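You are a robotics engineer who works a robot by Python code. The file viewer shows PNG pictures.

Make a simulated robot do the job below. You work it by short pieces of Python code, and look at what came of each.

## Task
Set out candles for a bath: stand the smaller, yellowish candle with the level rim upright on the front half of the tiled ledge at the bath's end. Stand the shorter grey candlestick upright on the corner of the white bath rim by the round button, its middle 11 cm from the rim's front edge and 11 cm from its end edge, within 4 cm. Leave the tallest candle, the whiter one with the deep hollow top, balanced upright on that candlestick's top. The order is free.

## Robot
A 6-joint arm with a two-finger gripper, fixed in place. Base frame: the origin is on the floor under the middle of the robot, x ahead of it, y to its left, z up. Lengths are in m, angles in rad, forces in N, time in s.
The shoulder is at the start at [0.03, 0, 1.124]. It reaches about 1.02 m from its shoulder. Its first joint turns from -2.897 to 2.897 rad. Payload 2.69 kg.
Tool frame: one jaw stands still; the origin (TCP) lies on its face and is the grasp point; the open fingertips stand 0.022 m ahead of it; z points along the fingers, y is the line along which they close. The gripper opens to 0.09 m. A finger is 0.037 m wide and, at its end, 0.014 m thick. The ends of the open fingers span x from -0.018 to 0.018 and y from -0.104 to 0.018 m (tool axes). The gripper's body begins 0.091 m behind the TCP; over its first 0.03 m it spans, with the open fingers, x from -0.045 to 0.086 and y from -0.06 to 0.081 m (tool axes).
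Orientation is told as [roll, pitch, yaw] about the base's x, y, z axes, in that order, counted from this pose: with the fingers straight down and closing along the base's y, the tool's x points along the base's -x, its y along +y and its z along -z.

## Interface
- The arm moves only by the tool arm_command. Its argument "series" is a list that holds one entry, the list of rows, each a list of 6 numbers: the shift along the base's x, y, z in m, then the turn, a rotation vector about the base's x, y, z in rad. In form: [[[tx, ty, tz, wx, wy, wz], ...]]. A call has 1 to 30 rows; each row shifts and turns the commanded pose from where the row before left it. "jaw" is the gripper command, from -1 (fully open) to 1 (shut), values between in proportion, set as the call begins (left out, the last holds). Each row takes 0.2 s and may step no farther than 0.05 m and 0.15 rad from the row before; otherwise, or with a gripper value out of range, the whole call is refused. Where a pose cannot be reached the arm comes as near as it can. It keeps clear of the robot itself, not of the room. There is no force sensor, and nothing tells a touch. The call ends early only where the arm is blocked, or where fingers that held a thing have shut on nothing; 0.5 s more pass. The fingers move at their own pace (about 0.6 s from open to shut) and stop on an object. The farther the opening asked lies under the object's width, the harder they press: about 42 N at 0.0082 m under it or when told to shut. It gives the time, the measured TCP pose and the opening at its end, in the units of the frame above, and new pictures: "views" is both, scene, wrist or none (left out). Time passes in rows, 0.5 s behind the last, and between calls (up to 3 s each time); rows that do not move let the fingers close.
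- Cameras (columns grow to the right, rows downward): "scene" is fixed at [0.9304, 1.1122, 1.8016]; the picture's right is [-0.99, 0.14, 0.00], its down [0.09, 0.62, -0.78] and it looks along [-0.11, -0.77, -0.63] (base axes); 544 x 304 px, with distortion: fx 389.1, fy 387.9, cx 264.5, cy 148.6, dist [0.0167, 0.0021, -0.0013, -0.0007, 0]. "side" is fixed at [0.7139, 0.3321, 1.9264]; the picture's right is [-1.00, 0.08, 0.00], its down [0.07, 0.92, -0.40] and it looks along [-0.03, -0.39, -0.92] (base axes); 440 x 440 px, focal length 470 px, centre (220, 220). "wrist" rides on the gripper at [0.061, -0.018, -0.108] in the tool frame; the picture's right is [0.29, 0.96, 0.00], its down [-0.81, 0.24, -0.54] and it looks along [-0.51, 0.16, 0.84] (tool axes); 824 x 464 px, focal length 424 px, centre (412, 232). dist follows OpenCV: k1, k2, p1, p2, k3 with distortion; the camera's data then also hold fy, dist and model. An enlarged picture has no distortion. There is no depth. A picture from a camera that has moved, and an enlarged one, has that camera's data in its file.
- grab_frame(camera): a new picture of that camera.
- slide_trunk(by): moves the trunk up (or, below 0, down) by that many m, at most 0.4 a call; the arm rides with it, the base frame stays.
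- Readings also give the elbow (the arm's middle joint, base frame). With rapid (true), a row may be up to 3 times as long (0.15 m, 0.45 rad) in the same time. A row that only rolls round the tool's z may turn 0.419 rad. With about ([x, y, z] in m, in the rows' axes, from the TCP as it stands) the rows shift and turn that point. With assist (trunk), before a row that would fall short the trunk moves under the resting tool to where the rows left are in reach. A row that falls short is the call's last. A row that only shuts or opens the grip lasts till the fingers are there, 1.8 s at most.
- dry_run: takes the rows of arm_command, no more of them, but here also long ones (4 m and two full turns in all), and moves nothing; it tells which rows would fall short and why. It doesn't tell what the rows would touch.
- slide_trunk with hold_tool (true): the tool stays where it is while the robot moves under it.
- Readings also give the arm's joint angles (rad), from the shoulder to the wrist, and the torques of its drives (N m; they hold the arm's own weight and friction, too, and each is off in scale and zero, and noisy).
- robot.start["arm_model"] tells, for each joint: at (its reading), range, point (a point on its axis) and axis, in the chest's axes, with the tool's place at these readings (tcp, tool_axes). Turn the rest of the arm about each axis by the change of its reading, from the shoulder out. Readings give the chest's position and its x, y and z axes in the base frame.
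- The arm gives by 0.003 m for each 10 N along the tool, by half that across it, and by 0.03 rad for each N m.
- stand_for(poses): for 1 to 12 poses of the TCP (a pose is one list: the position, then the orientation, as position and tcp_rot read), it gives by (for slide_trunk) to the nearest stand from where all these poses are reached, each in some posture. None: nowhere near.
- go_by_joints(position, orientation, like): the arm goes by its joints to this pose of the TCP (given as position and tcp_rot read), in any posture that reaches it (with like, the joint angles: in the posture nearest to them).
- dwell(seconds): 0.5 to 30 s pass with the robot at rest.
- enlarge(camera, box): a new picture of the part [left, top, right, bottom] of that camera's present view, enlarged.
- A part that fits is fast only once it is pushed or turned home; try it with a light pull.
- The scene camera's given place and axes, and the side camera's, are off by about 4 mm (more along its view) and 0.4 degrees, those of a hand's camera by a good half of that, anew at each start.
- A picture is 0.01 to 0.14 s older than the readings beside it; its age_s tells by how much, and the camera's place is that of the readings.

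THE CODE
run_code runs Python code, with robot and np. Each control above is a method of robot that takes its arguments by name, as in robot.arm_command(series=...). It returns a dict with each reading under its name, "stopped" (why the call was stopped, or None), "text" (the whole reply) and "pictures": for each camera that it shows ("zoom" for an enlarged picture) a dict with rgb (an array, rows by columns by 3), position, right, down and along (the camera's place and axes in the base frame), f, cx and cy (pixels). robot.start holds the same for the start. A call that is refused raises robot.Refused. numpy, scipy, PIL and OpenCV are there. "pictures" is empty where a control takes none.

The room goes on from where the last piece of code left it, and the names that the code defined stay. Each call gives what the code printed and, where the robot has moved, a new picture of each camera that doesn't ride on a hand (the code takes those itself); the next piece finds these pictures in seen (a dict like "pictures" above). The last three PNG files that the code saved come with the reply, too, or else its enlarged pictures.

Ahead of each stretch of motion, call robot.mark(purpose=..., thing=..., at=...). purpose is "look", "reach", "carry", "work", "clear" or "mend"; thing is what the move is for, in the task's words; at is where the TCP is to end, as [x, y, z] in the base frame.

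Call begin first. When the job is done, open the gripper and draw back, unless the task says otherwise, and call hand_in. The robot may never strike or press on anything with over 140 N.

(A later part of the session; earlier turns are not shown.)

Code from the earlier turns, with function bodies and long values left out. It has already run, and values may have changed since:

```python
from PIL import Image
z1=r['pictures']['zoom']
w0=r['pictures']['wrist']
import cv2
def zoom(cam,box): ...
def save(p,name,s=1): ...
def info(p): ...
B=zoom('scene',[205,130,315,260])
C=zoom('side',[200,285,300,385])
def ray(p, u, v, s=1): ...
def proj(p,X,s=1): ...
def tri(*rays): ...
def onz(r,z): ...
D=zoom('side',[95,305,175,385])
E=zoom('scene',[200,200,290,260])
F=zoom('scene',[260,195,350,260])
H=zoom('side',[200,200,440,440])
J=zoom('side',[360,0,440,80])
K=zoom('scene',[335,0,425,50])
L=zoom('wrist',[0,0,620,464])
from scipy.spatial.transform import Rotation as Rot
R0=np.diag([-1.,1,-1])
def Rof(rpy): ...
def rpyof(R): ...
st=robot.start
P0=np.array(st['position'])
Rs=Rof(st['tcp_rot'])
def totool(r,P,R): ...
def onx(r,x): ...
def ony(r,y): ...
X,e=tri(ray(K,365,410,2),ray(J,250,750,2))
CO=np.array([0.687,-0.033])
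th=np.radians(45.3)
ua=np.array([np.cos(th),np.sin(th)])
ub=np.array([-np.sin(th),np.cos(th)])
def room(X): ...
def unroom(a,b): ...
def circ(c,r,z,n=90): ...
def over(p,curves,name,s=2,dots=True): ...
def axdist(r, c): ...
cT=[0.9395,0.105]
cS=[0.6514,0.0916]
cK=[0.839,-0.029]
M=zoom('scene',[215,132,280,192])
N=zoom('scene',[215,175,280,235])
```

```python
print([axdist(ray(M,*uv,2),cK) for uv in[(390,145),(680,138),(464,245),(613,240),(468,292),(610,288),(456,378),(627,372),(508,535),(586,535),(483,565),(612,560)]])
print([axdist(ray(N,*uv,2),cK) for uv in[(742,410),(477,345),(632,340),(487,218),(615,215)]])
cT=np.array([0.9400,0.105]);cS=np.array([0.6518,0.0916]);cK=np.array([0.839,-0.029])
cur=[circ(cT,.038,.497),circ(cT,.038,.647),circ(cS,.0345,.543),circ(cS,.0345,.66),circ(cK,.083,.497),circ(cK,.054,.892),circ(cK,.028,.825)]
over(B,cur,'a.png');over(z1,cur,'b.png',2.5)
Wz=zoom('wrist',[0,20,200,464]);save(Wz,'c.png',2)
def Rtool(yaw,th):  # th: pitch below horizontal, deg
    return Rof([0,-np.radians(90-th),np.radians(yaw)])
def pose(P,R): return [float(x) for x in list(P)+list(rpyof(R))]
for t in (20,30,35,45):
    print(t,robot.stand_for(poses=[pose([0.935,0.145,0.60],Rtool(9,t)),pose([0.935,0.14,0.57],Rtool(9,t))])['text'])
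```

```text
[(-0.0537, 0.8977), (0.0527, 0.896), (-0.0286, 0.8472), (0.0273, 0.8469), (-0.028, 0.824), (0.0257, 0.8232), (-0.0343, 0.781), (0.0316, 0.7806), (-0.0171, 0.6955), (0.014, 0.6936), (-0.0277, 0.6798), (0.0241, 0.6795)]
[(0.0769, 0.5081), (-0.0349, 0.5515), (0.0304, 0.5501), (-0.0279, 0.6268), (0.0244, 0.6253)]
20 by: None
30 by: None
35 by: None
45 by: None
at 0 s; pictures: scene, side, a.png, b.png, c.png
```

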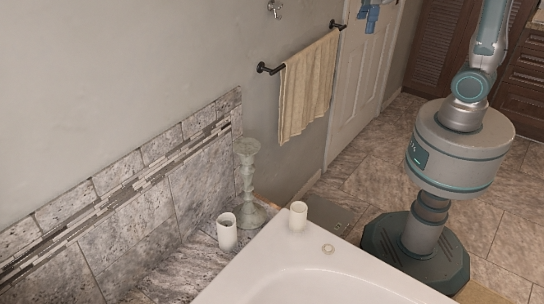

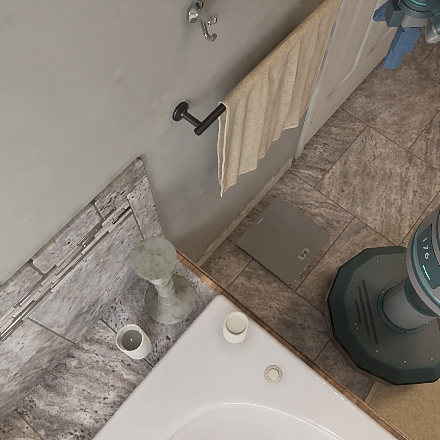

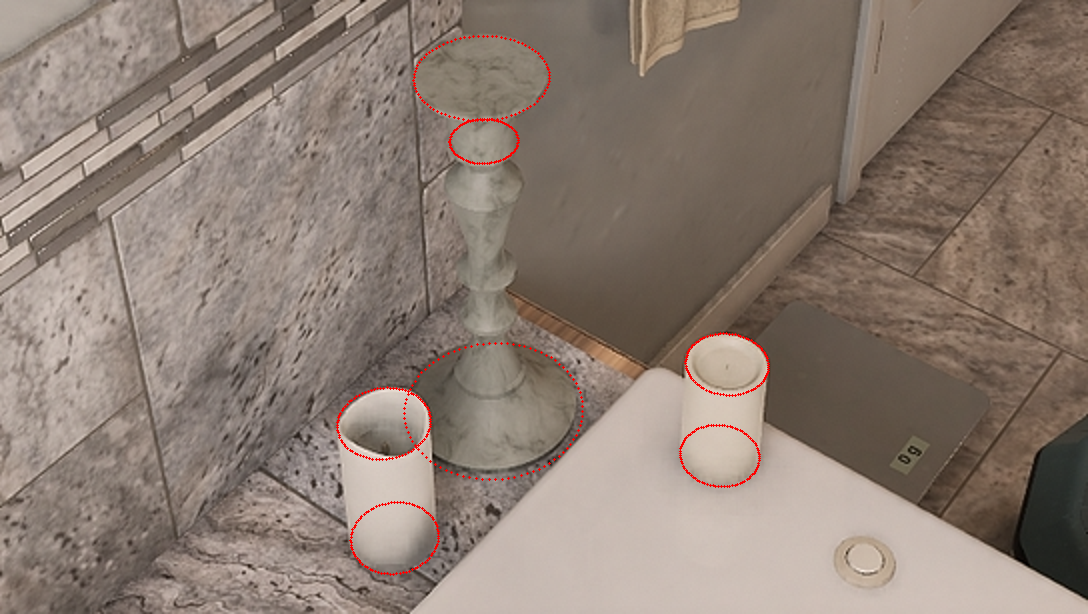

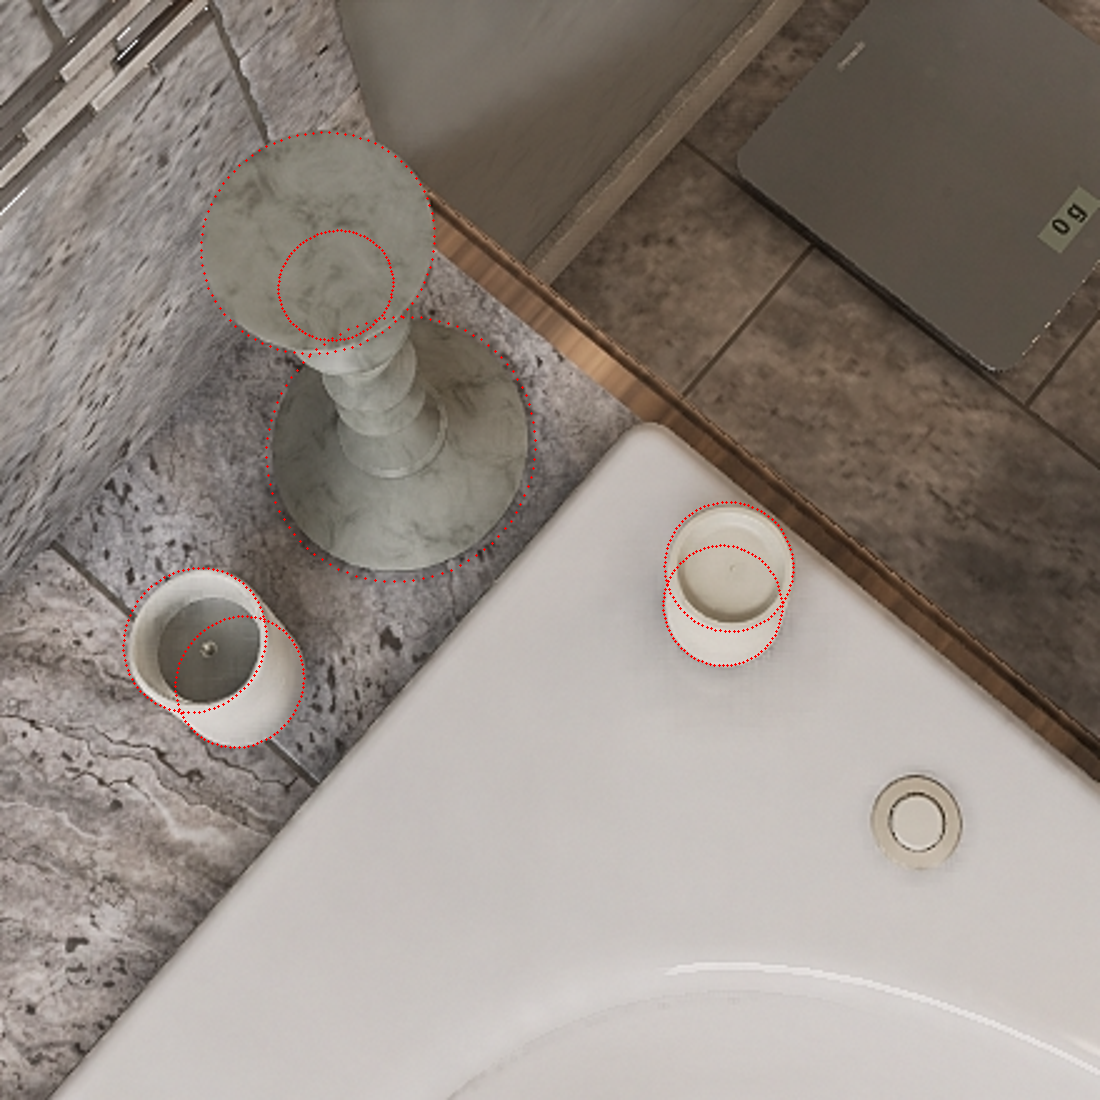

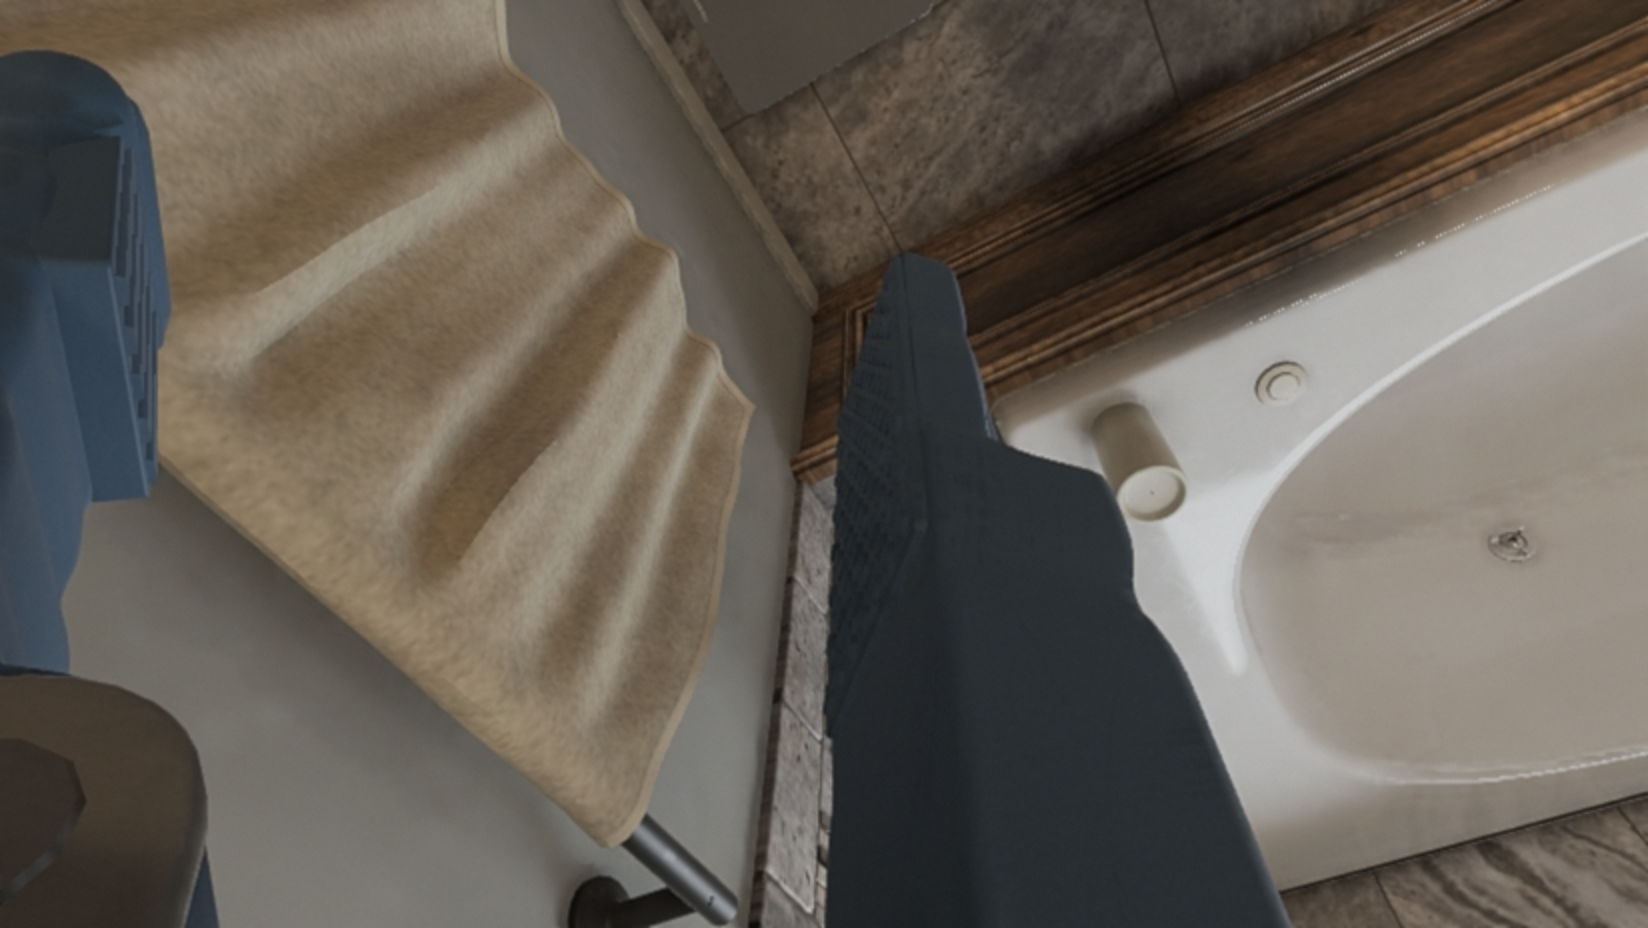

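```python
am=st['arm_model'];q0=np.array(am['at']);PT=np.array(am['point']);AX=np.array(am['axis']);RG=np.array(am['range'])
CH=np.array(st['chest position']);CA=np.array(st['chest axes']).T
def fk(q,ch=CH,all=False):
    R=np.eye(3);t=np.zeros(3);pts=[]
    for i in range(7):
        pts.append(R@PT[i]+t)
        if i==2: continue
        Ri=Rot.from_rotvec(AX[i]/np.linalg.norm(AX[i])*(q[i]-q0[i])).as_matrix()
        t=t+R@(PT[i]-Ri@PT[i]);R=R@Ri
    P=CA@(R@np.array(am['tcp'])+t)+ch;RR=CA@R@np.array(am['tool_axes']).T
    if all: return P,RR,np.array(pts)@CA.T+ch
    return P,RR
from scipy.optimize import least_squares
idx=[0,1,3,4,5,6]
def ik(P,R,qs,ch):
    def f(x):
        q=np.zeros(7);q[idx]=x;p,r=fk(q,ch);return np.r_[p-P,0.3*Rot.from_matrix(r@R.T).as_rotvec()]
    s=least_squares(f,np.clip(np.array(qs)[idx],RG[idx,0]+1e-4,RG[idx,1]-1e-4),bounds=(RG[idx,0],RG[idx,1]));q=np.zeros(7);q[idx]=s.x;return q,np.linalg.norm(s.fun)
print(fk(q0))
CHL=CH-[0,0,.19]
for t in (10,20,30,35,45):
  for z in (0.60,0.57):
    P=np.array([0.935,0.145,z]);R=Rtool(9,t)
    print(t,z,ik(P,R,[-.15,1.3,0,.7,0,-.2,0],CHL))
    row=list(P+[0,0,.19]-P0)+list(Rot.from_matrix(R@Rs.T).as_rotvec())
    print(robot.dry_run(series=[[[float(x) for x in row]]])['text'])
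```

```text
(array([ 0.3245, -0.2823,  1.2233]), array([[-1.    , -0.0008,  0.0004],
       [-0.0008,  1.    , -0.0002],
       [-0.0004, -0.0002, -1.    ]]))
10 0.6 (array([-0.1585,  1.5663,  0.    ,  0.8545,  0.0029, -0.6756, -0.0019]), np.float64(1.6494044374187438e-12))
would fall short: row 1 (row 1: joint 4 at its end (1 is at the shoulder); short by 0.252 m and 0.419 rad; another posture of the arm reaches the last pose; with assist the robot looks for a place from which the rows are in reach)
10 0.57 (array([-0.1585,  1.6539,  0.    ,  0.7477,  0.003 , -0.6563, -0.002 ]), np.float64(6.2156636132374536e-09))
would fall short: row 1 (row 1: joint 4 at its end (1 is at the shoulder); short by 0.268 m and 0.436 rad; another posture of the arm reaches the last pose; with assist the robot looks for a place from which the rows are in reach)
20 0.6 (array([-0.1585,  1.4929,  0.    ,  0.8917,  0.0038, -0.4648, -0.0027]), np.float64(6.921698370478128e-09))
would fall short: row 1 (row 1: joint 4 at its end (1 is at the shoulder); short by 0.203 m and 0.314 rad; another posture of the arm reaches the last pose; with assist the robot looks for a place from which the rows are in reach)
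20 0.57 (array([-0.1585,  1.5721,  0.    ,  0.8047,  0.0038, -0.457 , -0.0028]), np.float64(1.5664157290695685e-11))
would fall short: row 1 (row 1: joint 4 at its end (1 is at the shoulder); short by 0.219 m and 0.314 rad; another posture of the arm reaches the last pose; with assist the robot looks for a place from which the rows are in reach)
30 0.6 (array([-0.1585,  1.4548,  0.    ,  0.8548,  0.007 , -0.2153, -0.006 ]), np.float64(4.841759850289896e-10))
would fall short: row 1 (row 1: joint 4 at its end (1 is at the shoulder); short by 0.12 m and 0.157 rad; another posture of the arm reaches the last pose; with assist the robot looks for a place from which the rows are in reach)
30 0.57 (array([-0.1585,  1.5304,  0.    ,  0.7766,  0.0071, -0.2127, -0.0061]), np.float64(2.8565895904899807e-12))
would fall short: row 1 (row 1: joint 4 at its end (1 is at the shoulder); short by 0.134 m and 0.175 rad; another posture of the arm reaches the last pose; with assist the robot looks for a place from which the rows are in reach)
35 0.6 (array([-0.1584,  1.4513,  0.    ,  0.8063,  0.0184, -0.076 , -0.0174]), np.float64(4.422084290431099e-09))
would fall short: row 1 (row 1: joint 4 at its end (1 is at the shoulder); short by 0.077 m and 0.087 rad; another posture of the arm reaches the last pose; with assist the robot looks for a place from which the rows are in reach)
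35 0.57 (array([-0.1584,  1.5267,  0.    ,  0.7286,  0.019 , -0.0737, -0.018 ]), np.float64(6.383712967312914e-11))
would fall short: row 1 (row 1: joint 4 at its end (1 is at the shoulder); short by 0.098 m and 0.105 rad; another posture of the arm reaches the last pose; with assist the robot looks for a place from which the rows are in reach)
45 0.6 (array([-0.1584,  1.4905,  0.    ,  0.6218, -0.0048,  0.2438,  0.0058]), np.float64(7.61151487445533e-09))
every row is in reach
45 0.57 (array([-0.1584,  1.5752,  0.    ,  0.524 , -0.0046,  0.2569,  0.0056]), np.float64(8.675319236531626e-10))
every row is in reach
at 0 s; pictures: scene, side
```

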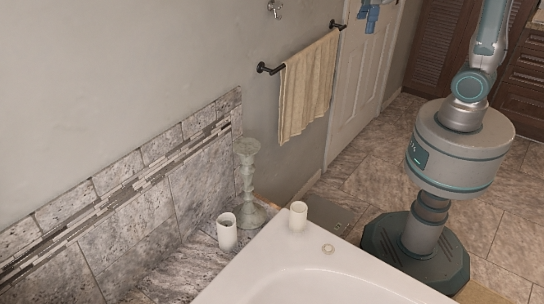

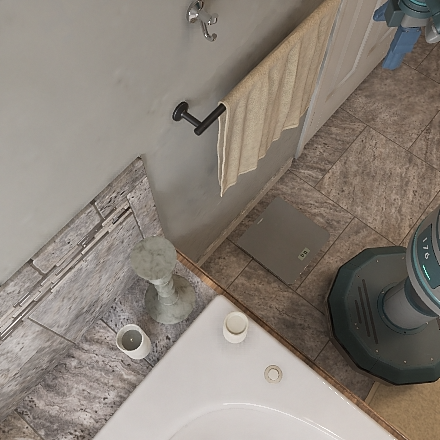

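```python
for z in (0.6,0.62,0.65,0.7,0.75):
  for t in (20,30,45):
    print(z,t,robot.stand_for(poses=[pose([0.935,0.145,z],Rtool(9,t))])['text'])
for x in (0.8,0.85,0.9):
    print(x,robot.stand_for(poses=[pose([x,0.145,.58],Rtool(9,30))])['text'])
```

```text
0.6 20 by: None
0.6 30 by: None
0.6 45 by: None
0.62 20 by: None
0.62 30 by: None
0.62 45 by: None
0.65 20 by: None
0.65 30 by: None
0.65 45 by: None
0.7 20 by: -0.1
0.7 30 by: -0.1
0.7 45 by: None
0.75 20 by: -0.1
0.75 30 by: -0.1
0.75 45 by: None
0.8 by: -0.1
0.85 by: -0.1
0.9 by: None
at 0 s; pictures: scene, side
```

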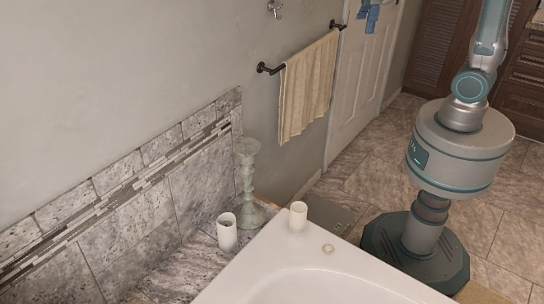

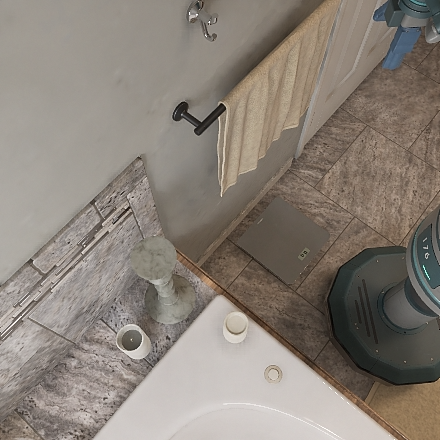

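```python
robot.mark(purpose='reach',thing='tallest candle',at=[0.935,0.143,0.605])
r=robot.slide_trunk(by=-0.188);print(r['text']);last=r
J=zoom('side',[330,0,440,130]); K=zoom('scene',[320,0,430,85]); 
save(J,'a.png',2);save(K,'b.png',2)
w1=robot.grab_frame(camera='wrist')['pictures']['wrist'];save(w1,'c.png')
```

```text
t: 2.7
position: [0.3267, -0.2833, 1.0347]
tcp_rot: [0.001, 0.003, 0.0]
grip_width: 0.0901
joint angles: [0.763, -0.003, 0.0, 1.859, 0.0, 1.286, -0.764]
joint torques: [-0.66, -16.8, 0.25, -9.66, -0.09, 0.05, 0.03]
elbow: [0.0587, -0.0245, 1.3371]
trunk travel left (down, up): [-0.005, 0.535]
chest position: [0.0007, -0.0012, 0.9349]
chest axes: [[1.0, 0.0, -0.0014], [0.0, 1.0, 0.001], [0.0014, -0.001, 1.0]]
at 3 s; pictures: scene, side, a.png, b.png, c.png
```

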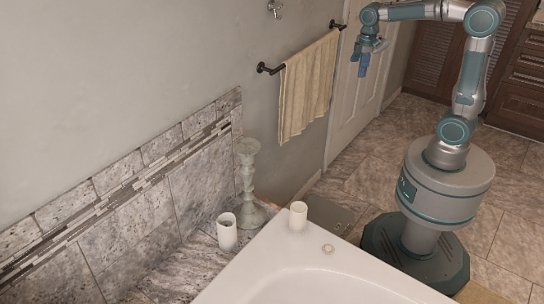

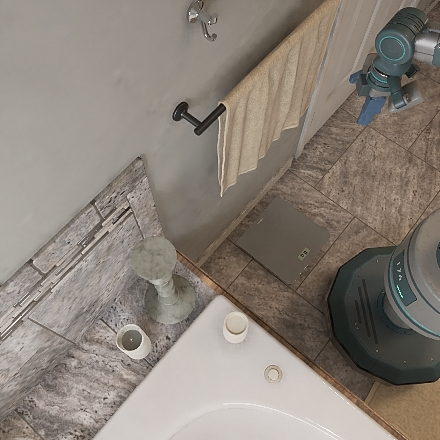

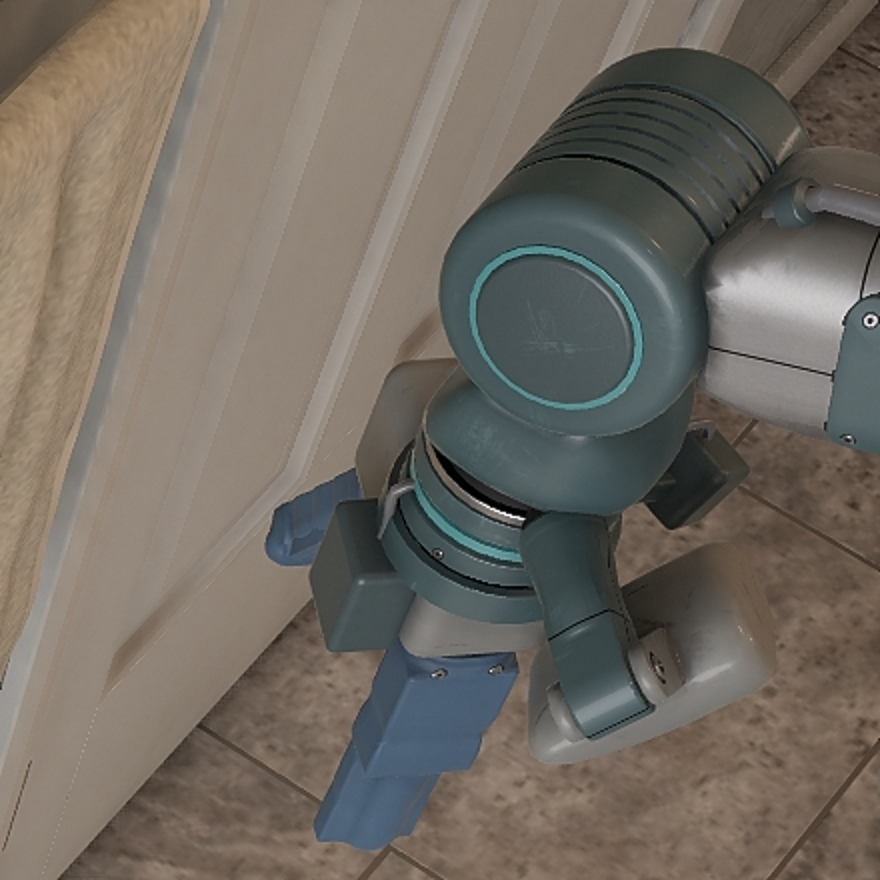

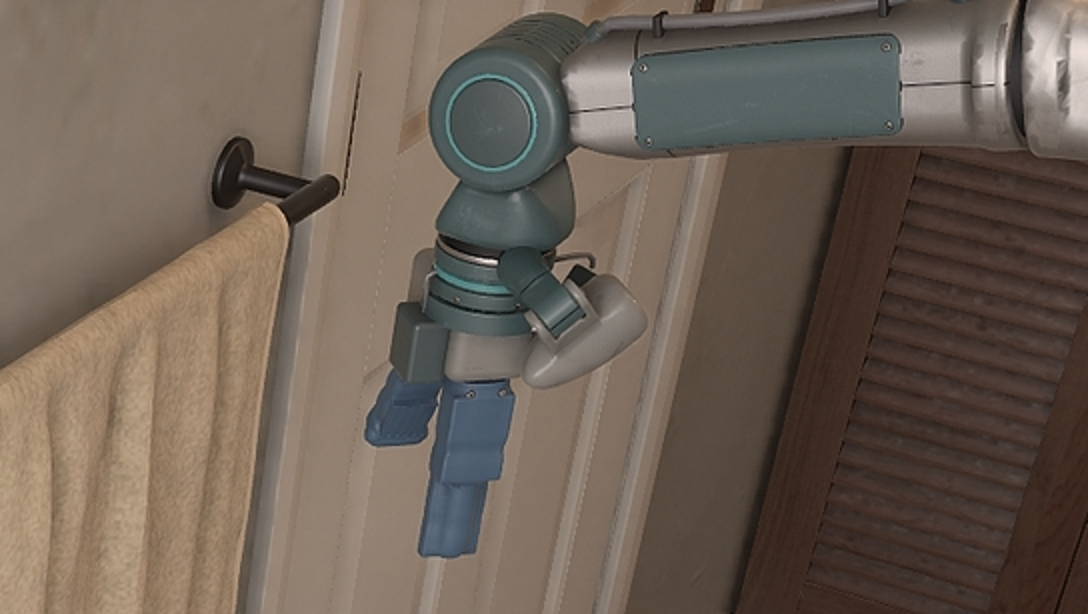

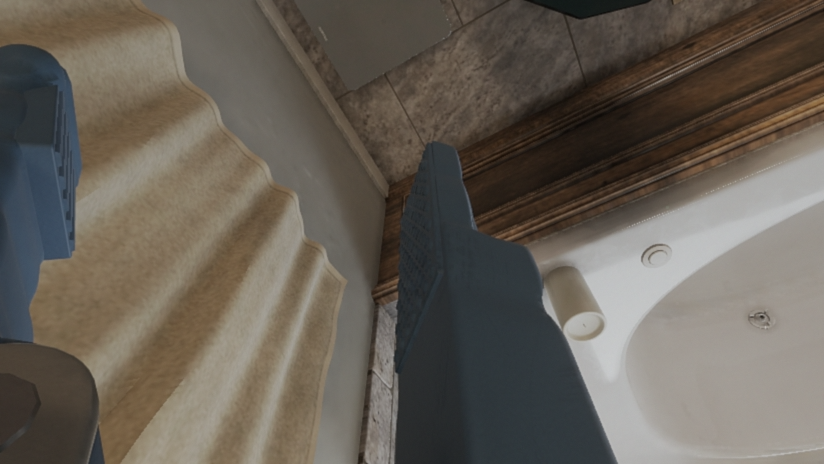

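```python
P1=np.array(last['position']);R1=Rof(last['tcp_rot'])
for n,j,k in [('bar low',(548,750),(540,380)),('bar out',(772,645),(645,322)),('bar top',(728,555),(612,280)),('cam',(735,465),(582,268)),('box',(335,645),(410,378)),('wrist cap',(556,327),(492,122)),('fix tip',(317,838),(420,553)),('mov tip',(268,545),(366,432)),('screw',(437,673),(470,394)),('screw2',(498,668),(506,392))]:
    X,e=tri(ray(J,*j,2),ray(K,*k,2));print(n,R1.T@(X-P1),e)
J2=zoom('side',[340,62,390,112]); K2=zoom('scene',[345,45,381,82]); 
save(J2,'a.png',2);save(K2,'b.png',2)
Wz=zoom('wrist',[0,30,140,110]);
Wz1=zoom('wrist',[500,220,720,344]);save(Wz1,'c.png',1.5)
```

```text
bar low [ 0.0019  0.0737 -0.1174] [0.0025, 0.0025]
bar out [ 0.0633  0.0575 -0.139 ] [0.0013, 0.0013]
bar top [ 0.05    0.0363 -0.1542] [0.0016, 0.0016]
cam [ 0.0577 -0.0035 -0.1455] [0.0054, 0.0054]
box [-0.0445  0.0132 -0.0941] [0.0012, 0.0012]
wrist cap [-0.027   0.0253 -0.2396] [0.0015, 0.0015]
fix tip [-0.0197  0.008   0.018 ] [0.0008, 0.0008]
mov tip [-0.0227 -0.0964 -0.0077] [0.0011, 0.0011]
screw [-0.0113  0.0198 -0.0854] [0.0013, 0.0013]
screw2 [ 0.009   0.0191 -0.0849] [0.002, 0.002]
at 3 s; pictures: a.png, b.png, c.png
```

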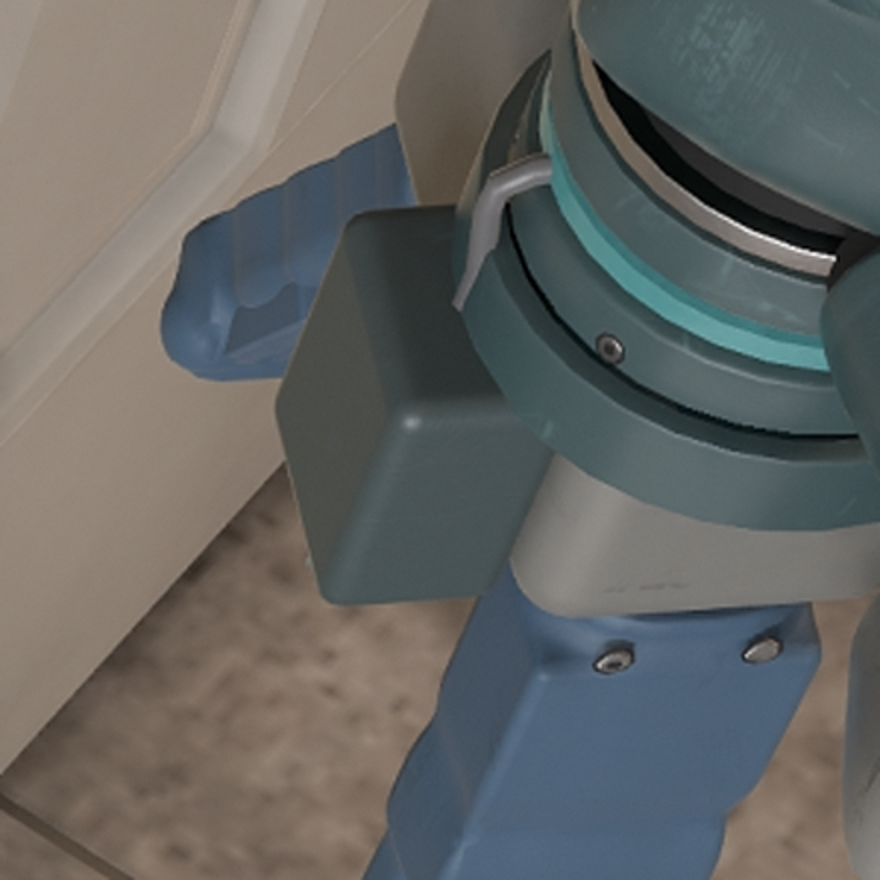

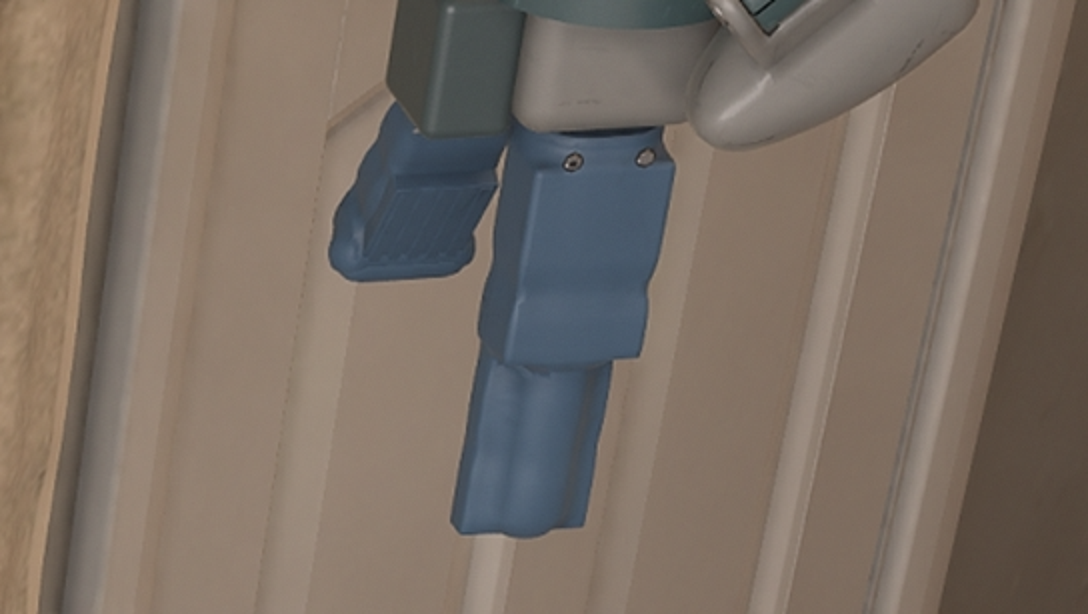

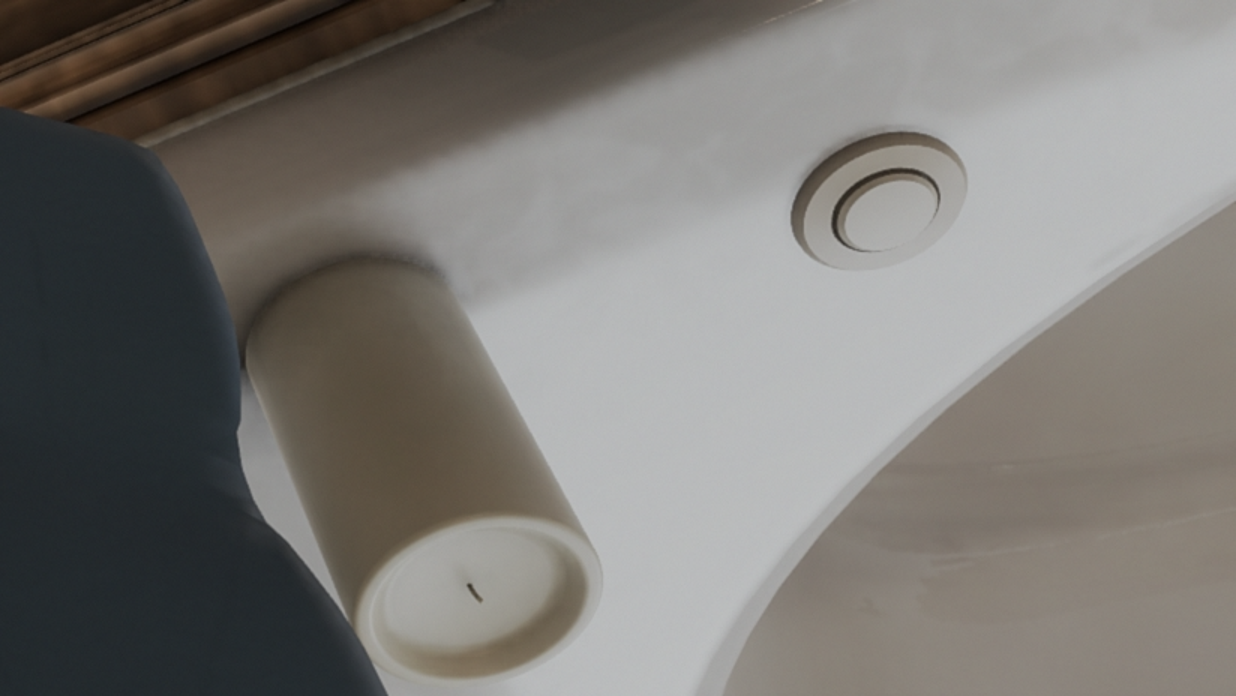

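```python
for n,k,w in [('rear',(497,178),(72,258)),('front',(462,252),(58,86))]:
    print(n,tri(totool(ray(K2,*k,2),P1,R1),totool(ray(w1,*w),P1,R1)))
print('front far',tri(totool(ray(K2,365,256,2),P1,R1),totool(ray(J2,226,354,2),P1,R1)))
print('fix tip',tri(totool(ray(K2,583,526,2),P1,R1),totool(ray(w1,452,147),P1,R1)))
print('small top',tri(ray(C,319,337,2),ray(F,486,114,2),ray(Wz1,480,600,1.5),ray(w0,551,256)))
print('button',tri(ray(C,647,787,2),ray(F,763,502,2),ray(Wz1,891,216,1.5)))
CHL=np.array(last['chest position'])
print(fk(last['joint angles'],CHL))
for t in (25,30,35,40,45):
  for yaw in (-5,0,9,18):
    print(t,yaw,[ik(np.array(P),Rtool(yaw,t),[-.15,1.3,0,.7,0,-.2,0],CHL)[0][[3,4,5,6]].round(2) for P in ([0.935,0.143,.575],[0.935,0.143,.605],[0.92,0.143,.70],[0.86,0.15,.80])])
```

```text
rear (array([ 0.0035, -0.0616, -0.0459]), [0.0041, 0.0041])
front (array([ 0.0128, -0.0929, -0.0056]), [0.0001, 0.0001])
front far (array([-0.0156, -0.0915, -0.0071]), [0.0013, 0.0013])
fix tip (array([0.0157, 0.0072, 0.0216]), [0.0006, 0.0006])
small top (array([0.65  , 0.0941, 0.6622]), [0.0021, 0.0027, 0.003, 0.002])
button (array([0.5553, 0.223 , 0.555 ]), [0.0017, 0.0024, 0.0031])
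(array([ 0.3245, -0.2823,  1.0359]), array([[-1.    , -0.0013, -0.0004],
       [-0.0013,  1.    ,  0.0003],
       [ 0.0004,  0.0003, -1.    ]]))
25 -5 [array([ 0.74,  0.82, -0.4 , -0.64]), array([ 0.83,  0.8 , -0.4 , -0.62]), array([ 1.09,  0.79, -0.42, -0.6 ]), array([ 1.44,  0.78, -0.47, -0.57])]
25 0 [array([ 0.78,  0.54, -0.36, -0.42]), array([ 0.87,  0.54, -0.37, -0.42]), array([ 1.12,  0.53, -0.38, -0.41]), array([ 1.46,  0.55, -0.43, -0.4 ])]
25 9 [array([ 0.81, -0.  , -0.34,  0.  ]), array([ 0.89, -0.  , -0.34,  0.  ]), array([ 1.14,  0.01, -0.35, -0.01]), array([ 1.48,  0.07, -0.39, -0.05])]
25 18 [array([ 0.78, -0.54, -0.37,  0.43]), array([ 0.86, -0.54, -0.37,  0.42]), array([ 1.12, -0.52, -0.38,  0.4 ]), array([ 1.47, -0.42, -0.41,  0.31])]
30 -5 [array([ 0.72,  1.07, -0.31, -0.89]), array([ 0.8 ,  1.06, -0.31, -0.87]), array([ 1.06,  1.03, -0.32, -0.85]), array([ 1.4 ,  0.99, -0.36, -0.78])]
30 0 [array([ 0.76,  0.76, -0.26, -0.64]), array([ 0.84,  0.75, -0.26, -0.63]), array([ 1.08,  0.74, -0.26, -0.62]), array([ 1.42,  0.73, -0.31, -0.59])]
30 9 [array([ 0.79, -0.  , -0.21,  0.  ]), array([ 0.86, -0.  , -0.21,  0.  ]), array([ 1.1 ,  0.01, -0.22, -0.01]), array([ 1.44,  0.1 , -0.26, -0.08])]
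30 18 [array([ 0.76, -0.76, -0.26,  0.64]), array([ 0.84, -0.75, -0.26,  0.63]), array([ 1.08, -0.73, -0.26,  0.61]), array([ 1.43, -0.58, -0.29,  0.47])]
35 -5 [array([ 0.67,  1.53, -0.25, -1.35]), array([ 0.75,  1.51, -0.25, -1.32]), array([ 1.01,  1.47, -0.26, -1.28]), array([ 1.35,  1.35, -0.29, -1.14])]
35 0 [array([ 0.71,  1.28, -0.17, -1.17]), array([ 0.79,  1.27, -0.17, -1.15]), array([ 1.03,  1.25, -0.17, -1.13]), array([ 1.37,  1.12, -0.21, -0.98])]
35 9 [array([ 0.74, -0.01, -0.07,  0.01]), array([ 0.81, -0.01, -0.07,  0.01]), array([ 1.05,  0.03, -0.08, -0.03]), array([ 1.39,  0.2 , -0.12, -0.18])]
35 18 [array([ 0.71, -1.29, -0.17,  1.17]), array([ 0.79, -1.27, -0.17,  1.15]), array([ 1.03, -1.23, -0.17,  1.11]), array([ 1.38, -0.96, -0.18,  0.85])]
40 -5 [array([ 0.58,  2.13, -0.27, -1.94]), array([ 0.67,  2.1 , -0.27, -1.91]), array([ 0.94, -1.11,  0.26,  1.29]), array([ 1.29, -1.28,  0.27,  1.49])]
40 0 [array([ 0.63,  2.19, -0.18, -2.07]), array([ 0.71,  2.16, -0.18, -2.04]), array([ 0.97, -1.04,  0.18,  1.16]), array([ 1.32, -1.29,  0.18,  1.43])]
40 9 [array([ 0.66,  0.01,  0.08, -0.01]), array([ 0.74,  0.01,  0.08, -0.01]), array([ 0.99, -0.03,  0.07,  0.03]), array([ 1.33, -0.63,  0.04,  0.64])]
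40 18 [array([ 0.63, -2.18, -0.18,  2.06]), array([ 0.71, -2.16, -0.18,  2.04]), array([ 0.97,  1.03,  0.17, -1.15]), array([ 1.32,  1.27,  0.14, -1.38])]
45 -5 [array([ 0.43, -0.57,  0.39,  0.75]), array([ 0.55, -0.61,  0.37,  0.79]), array([ 0.85, -0.67,  0.35,  0.86]), array([ 1.22, -0.82,  0.32,  1.03])]
45 0 [array([ 0.5 , -0.45,  0.32,  0.57]), array([ 0.6 , -0.47,  0.3 ,  0.59]), array([ 0.88, -0.52,  0.28,  0.64]), array([ 1.24, -0.68,  0.25,  0.82])]
45 9 [array([ 0.54,  0.  ,  0.26, -0.  ]), array([ 0.63,  0.  ,  0.24, -0.  ]), array([ 0.9 , -0.01,  0.23,  0.01]), array([ 1.26, -0.11,  0.18,  0.13])]
45 18 [array([ 0.5 ,  0.45,  0.32, -0.57]), array([ 0.6 ,  0.47,  0.3 , -0.59]), array([ 0.88,  0.51,  0.28, -0.63]), array([ 1.25,  0.57,  0.22, -0.68])]
at 3 s; pictures: none, as the robot has not moved
```

```python
import itertools
def box(x,y,z,n=4): return np.array(list(itertools.product(np.linspace(*x,n),np.linspace(*y,n),np.linspace(*z,n))))
def handpts(phi=34):
    fx=box((-.018,.018),(0,.016),(-.09,.022),5)
    s=np.linspace(0,1,8);mv=np.array([[x,-.04+(-.053)*k+o*-.829,-.085+.083*k+o*-.559] for x in(-.018,0,.018) for k in s for o in(0,.016)])
    d=np.radians(34-phi);pv=np.array([-.02,-.115]);c,sn=np.cos(d),np.sin(d)
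    mv[:,1:]=(mv[:,1:]-pv)@np.array([[c,sn],[-sn,c]]).T+pv
    body=np.r_[box((-.045,.03),(-.06,.03),(-.14,-.091)),box((.045,.078),(-.042,.0),(-.14,-.098)),box((.06,.09),(-.045,-.005),(-.14,-.118)),box((-.005,.075),(.03,.083),(-.16,-.11)),box((-.04,.04),(-.04,.04),(-.22,-.13))]
    return dict(fix=fx,mov=mv,body=body)
def cyl_d(X,c,r,z0,z1):
    dr=np.linalg.norm(X[:,:2]-c,axis=1)-r;dz=np.maximum(z0-X[:,2],X[:,2]-z1)
    return np.where((dr<0)&(dz<0),np.maximum(dr,dz),np.hypot(np.maximum(dr,0),np.maximum(dz,0)))
ZL,ZR=0.498,0.544
world=dict(tall=(cT,ZL),small=(cS,ZR),stick=(cK,ZL))
def obst(X,skip=()):
    o={}
    if 'tall' not in skip: c,z=world['tall'];o['tall']=cyl_d(X,c,.038,z,z+.155)
    if 'small' not in skip: c,z=world['small'];o['small']=cyl_d(X,c,.0345,z,z+.118)
    if 'stick' not in skip:
        c,z=world['stick'];o['stick']=np.min([cyl_d(X,c,.078,z,z+.025),cyl_d(X,c,.055,z,z+.05),cyl_d(X,c,.033,z,z+.3),cyl_d(X,c,.029,z,z+.39),cyl_d(X,c,.054,z+.386,z+.398)],axis=0)
    a=(X[:,:2]-CO)@ua;b=(X[:,:2]-CO)@ub
    o['wall']=b+.229
    o['rim']=np.linalg.norm(np.c_[np.maximum(-a,0),np.maximum(-b,0),np.maximum(X[:,2]-ZR,0)],axis=1)
    o['ledge']=np.hypot(np.maximum(-a-.04,0),np.maximum(X[:,2]-ZL,0))
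    return o
def clear(qs,skip=(),phi=34,thr=0.06,extra=None):
    res={};hp=handpts(phi)
    if extra is not None: hp['held']=extra
    for i,q in enumerate(qs):
        P,R,pts=fk(q,CHL,True)
        parts={k:(v@R.T+P,0) for k,v in hp.items()}
        parts['wrist']=(pts[5:6],.055);parts['fore']=(np.linspace(pts[4],pts[5],10),.042)
        for k,(X,rad) in parts.items():
            for n,d in obst(X,skip).items():
                m=d.min()-rad
                if m<res.get((k,n),(9,))[0]: res[(k,n)]=(round(float(m),3),i)
    return {k:v for k,v in res.items() if v[0]<thr}
def gp(c,r,z,yaw,th,gap=0.001,zc=0.006):
    y=np.radians(yaw);f=np.array([np.cos(y),np.sin(y)]);l=np.array([-np.sin(y),np.cos(y)])
    return np.r_[np.array(c)+l*(r+gap)-f*zc*np.cos(np.radians(th)),z],Rtool(yaw,th)
qg=[-.15,1.3,0,.7,0,-.5,0]
for yaw,t in [(9,25),(0,20),(-5,20),(-8,15),(-12,15)]:
    q,e=ik(*gp(cT,.038,.612,yaw,t),qg,CHL);print(yaw,t,q.round(2),round(e,4),clear([q]))
qn=np.array(last['joint angles'])
for W in ([.70,.20,.82],[.66,.2,.84],[.74,.22,.80],[.8,.19,.74]):
    q,e=ik(np.array(W),Rtool(0,18),qg,CHL);print(W,q.round(2),clear(np.linspace(qn,q,40),thr=.15))
```

```text
9 25 [-0.16  1.43  0.    0.95  0.   -0.37 -0.  ] 0.0 {('fix', 'tall'): (0.001, 0), ('mov', 'tall'): (0.006, 0), ('body', 'tall'): (0.045, 0), ('body', 'small'): (0.032, 0), ('body', 'rim'): (0.036, 0), ('wrist', 'small'): (0.005, 0), ('fore', 'small'): (0.018, 0)}
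0 20 [-0.21  1.48  0.    0.9   0.43 -0.48 -0.32] 0.0 {('fix', 'tall'): (0.001, 0), ('mov', 'tall'): (0.007, 0), ('body', 'tall'): (0.048, 0), ('body', 'small'): (0.029, 0), ('body', 'rim'): (0.024, 0), ('wrist', 'small'): (-0.001, 0), ('fore', 'small'): (0.012, 0)}
-5 20 [-0.23  1.5   0.    0.83  0.68 -0.49 -0.5 ] 0.0 {('fix', 'tall'): (0.001, 0), ('mov', 'tall'): (0.007, 0), ('body', 'tall'): (0.048, 0), ('body', 'small'): (0.036, 0), ('body', 'rim'): (0.024, 0), ('wrist', 'small'): (0.014, 0), ('fore', 'small'): (0.026, 0)}
-8 15 [-0.25  1.56  0.    0.77  0.72 -0.6  -0.52] 0.0 {('fix', 'tall'): (0.002, 0), ('mov', 'tall'): (0.009, 0), ('body', 'tall'): (0.051, 0), ('body', 'small'): (0.041, 0), ('body', 'rim'): (0.012, 0), ('body', 'ledge'): (0.058, 0), ('wrist', 'small'): (0.016, 0), ('fore', 'small'): (0.021, 0)}
-12 15 [-0.27  1.59  0.    0.69  0.89 -0.61 -0.66] 0.0 {('fix', 'tall'): (0.002, 0), ('mov', 'tall'): (0.009, 0), ('body', 'tall'): (0.051, 0), ('body', 'small'): (0.053, 0), ('body', 'rim'): (0.012, 0), ('body', 'ledge'): (0.058, 0), ('wrist', 'small'): (0.031, 0), ('fore', 'small'): (0.033, 0)}
[0.7, 0.2, 0.82] [-0.42  0.71  0.    2.    0.54 -0.87 -0.23] {('fix', 'stick'): (0.06, 25), ('mov', 'small'): (0.142, 39), ('mov', 'stick'): (0.059, 30), ('mov', 'wall'): (0.119, 15), ('body', 'small'): (0.13, 39), ('body', 'stick'): (0.129, 29)}
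[0.66, 0.2, 0.84] [-0.46  0.62  0.    2.12  0.57 -0.9  -0.22] {('fix', 'stick'): (0.086, 25), ('mov', 'stick'): (0.089, 29), ('mov', 'wall'): (0.135, 14)}
[0.74, 0.22, 0.8] [-0.43  0.81  0.    1.84  0.57 -0.82 -0.27] {('fix', 'stick'): (0.033, 25), ('mov', 'small'): (0.131, 39), ('mov', 'stick'): (0.027, 29), ('mov', 'wall'): (0.102, 16), ('body', 'small'): (0.109, 38), ('body', 'stick'): (0.095, 29)}
[0.8, 0.19, 0.74] [-0.34  1.    0.    1.64  0.46 -0.79 -0.22] {('fix', 'tall'): (0.118, 36), ('fix', 'small'): (0.119, 39), ('fix', 'stick'): (0.002, 27), ('fix', 'wall'): (0.126, 19), ('mov', 'tall'): (0.13, 39), ('mov', 'small'): (0.095, 39), ('mov', 'stick'): (-0.003, 32), ('mov', 'wall'): (0.064, 18), ('body', 'small'): (0.035, 39), ('body', 'stick'): (0.035, 30), ('body', 'wall'): (0.12, 17), ('body', 'rim'): (0.147, 39), ('wrist', 'small'): (0.122, 39), ('wrist', 'stick'): (0.141, 29), ('fore', 'small'): (0.135, 39)}
at 3 s; pictures: none, as the robot has not moved
```

```python
W=np.array([.64,.20,.82]);RW=Rtool(-5,20)
q,e=ik(W,RW,qg,CHL);print(q.round(2),e,clear(np.linspace(qn,q,40),thr=.2))
path=np.array([fk(x,CHL)[0] for x in np.linspace(qn,q,12)]);print(path)
d=(W-P1)/np.linalg.norm(W-P1);print(np.linalg.norm(np.cross(path-P1,d),axis=1).max())
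PG,RGt=gp(cT,.038,.612,-9,19)
robot.mark(purpose='reach',thing='tallest candle',at=[float(x) for x in PG])
try:
    r=robot.go_by_joints(position=[float(x) for x in W],orientation=[float(x) for x in rpyof(RW)],like=[float(x) for x in q]);print(r['text']);last=r
    w2=robot.grab_frame(camera='wrist')['pictures']['wrist'];save(w2,'c.png',1.5)
except robot.Refused as ex: print('refused',ex)
```

```text
[-0.51  0.64  0.    2.13  0.73 -0.93 -0.26] 5.502153486803527e-09 {('fix', 'small'): (0.144, 35), ('fix', 'stick'): (0.095, 24), ('mov', 'small'): (0.142, 39), ('mov', 'stick'): (0.102, 28), ('mov', 'wall'): (0.142, 13), ('body', 'small'): (0.163, 36), ('body', 'stick'): (0.162, 27), ('body', 'wall'): (0.185, 10)}
[[ 0.3245 -0.2823  1.0359]
 [ 0.3995 -0.2622  1.0044]
 [ 0.469  -0.23    0.976 ]
 [ 0.5305 -0.1883  0.9505]
 [ 0.5821 -0.14    0.9273]
 [ 0.6229 -0.0878  0.906 ]
 [ 0.6523 -0.0341  0.8863]
 [ 0.6703  0.019   0.8683]
 [ 0.6774  0.0699  0.8521]
 [ 0.6742  0.1174  0.8382]
 [ 0.6615  0.1609  0.8273]
 [ 0.64    0.2     0.82  ]]
0.14233671043570578
t: 6.8
position: [0.6401, 0.2002, 0.8208]
tcp_rot: [-0.004, -1.223, -0.083]
grip_width: 0.0901
joint angles: [-0.517, 0.635, 0.0, 2.143, 0.724, -0.939, -0.253]
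joint torques: [-0.57, -33.14, 0.14, -6.5, -0.3, -1.34, -0.11]
elbow: [0.2671, 0.1334, 1.2421]
trunk travel left (down, up): [-0.005, 0.535]
chest position: [0.0033, 0.0001, 0.9345]
chest axes: [[1.0, 0.0, -0.0027], [0.0, 1.0, -0.0012], [0.0027, 0.0012, 1.0]]
at 7 s; pictures: scene, side, c.png
```

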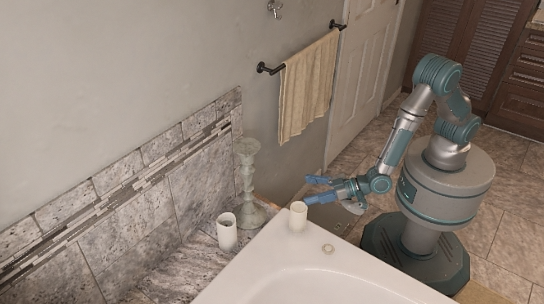

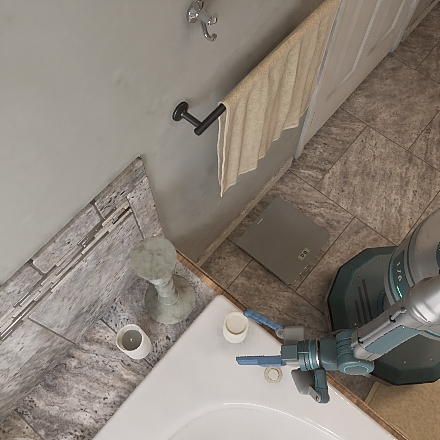

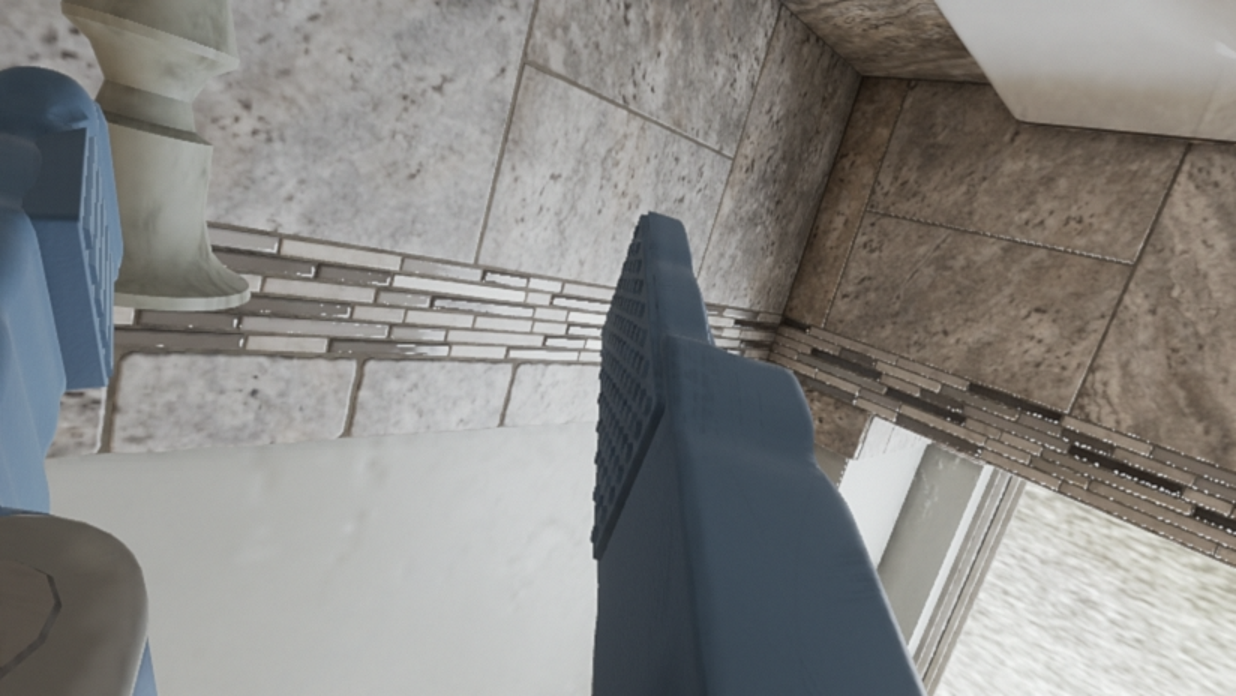

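```python
def cur(): return np.array(last['position']),Rof(last['tcp_rot'])
def zoomat(cam,X,half):
    p=robot.start['pictures'][cam];u,v=proj(p,X)[0];h,w=p['rgb'].shape[:2]
    hx,hy=(half,half) if cam=='side' else (half*544/304,half)
    u=min(max(u,hx),w-hx);v=min(max(v,hy),h-hy)
    return zoom(cam,[int(u-hx),int(v-hy),int(u+hx),int(v+hy)])
P,R=cur();P2,R2=P,R
s2=zoomat('side',P+R@[0,-.02,-.07],55);c2=zoomat('scene',P+R@[0.02,-.02,-.08],28)
fr=[np.linspace([-.018,0,.022],[.018,0,.022],12),np.linspace([-.018,0,-.09],[-.018,0,.022],30),np.linspace([-.0145,-.091,-.006],[-.0145,-.0546,-.061],20),np.array([[0,0,0]])]
over(s2,[f@R.T+P for f in fr],'a.png');over(c2,[f@R.T+P for f in fr]+[handpts()['body']@R.T+P],'b.png')
print('back corner',room(onz(ray(w2,862,76,1.5),ZL)))
print([axdist(ray(w2,*uv,1.5),cK) for uv in[(250,295),(246,283),(215,255),(206,220),(213,148),(193,105),(238,65),(62,8)]])
```

```text
back corner [ 0.9845 -0.2277]
[(-0.0511, 0.8942), (-0.0484, 0.8881), (-0.0326, 0.8762), (-0.0264, 0.8591), (-0.0249, 0.8226), (-0.0144, 0.8048), (-0.0301, 0.7803), (0.0358, 0.7803)]
at 7 s; pictures: a.png, b.png
```

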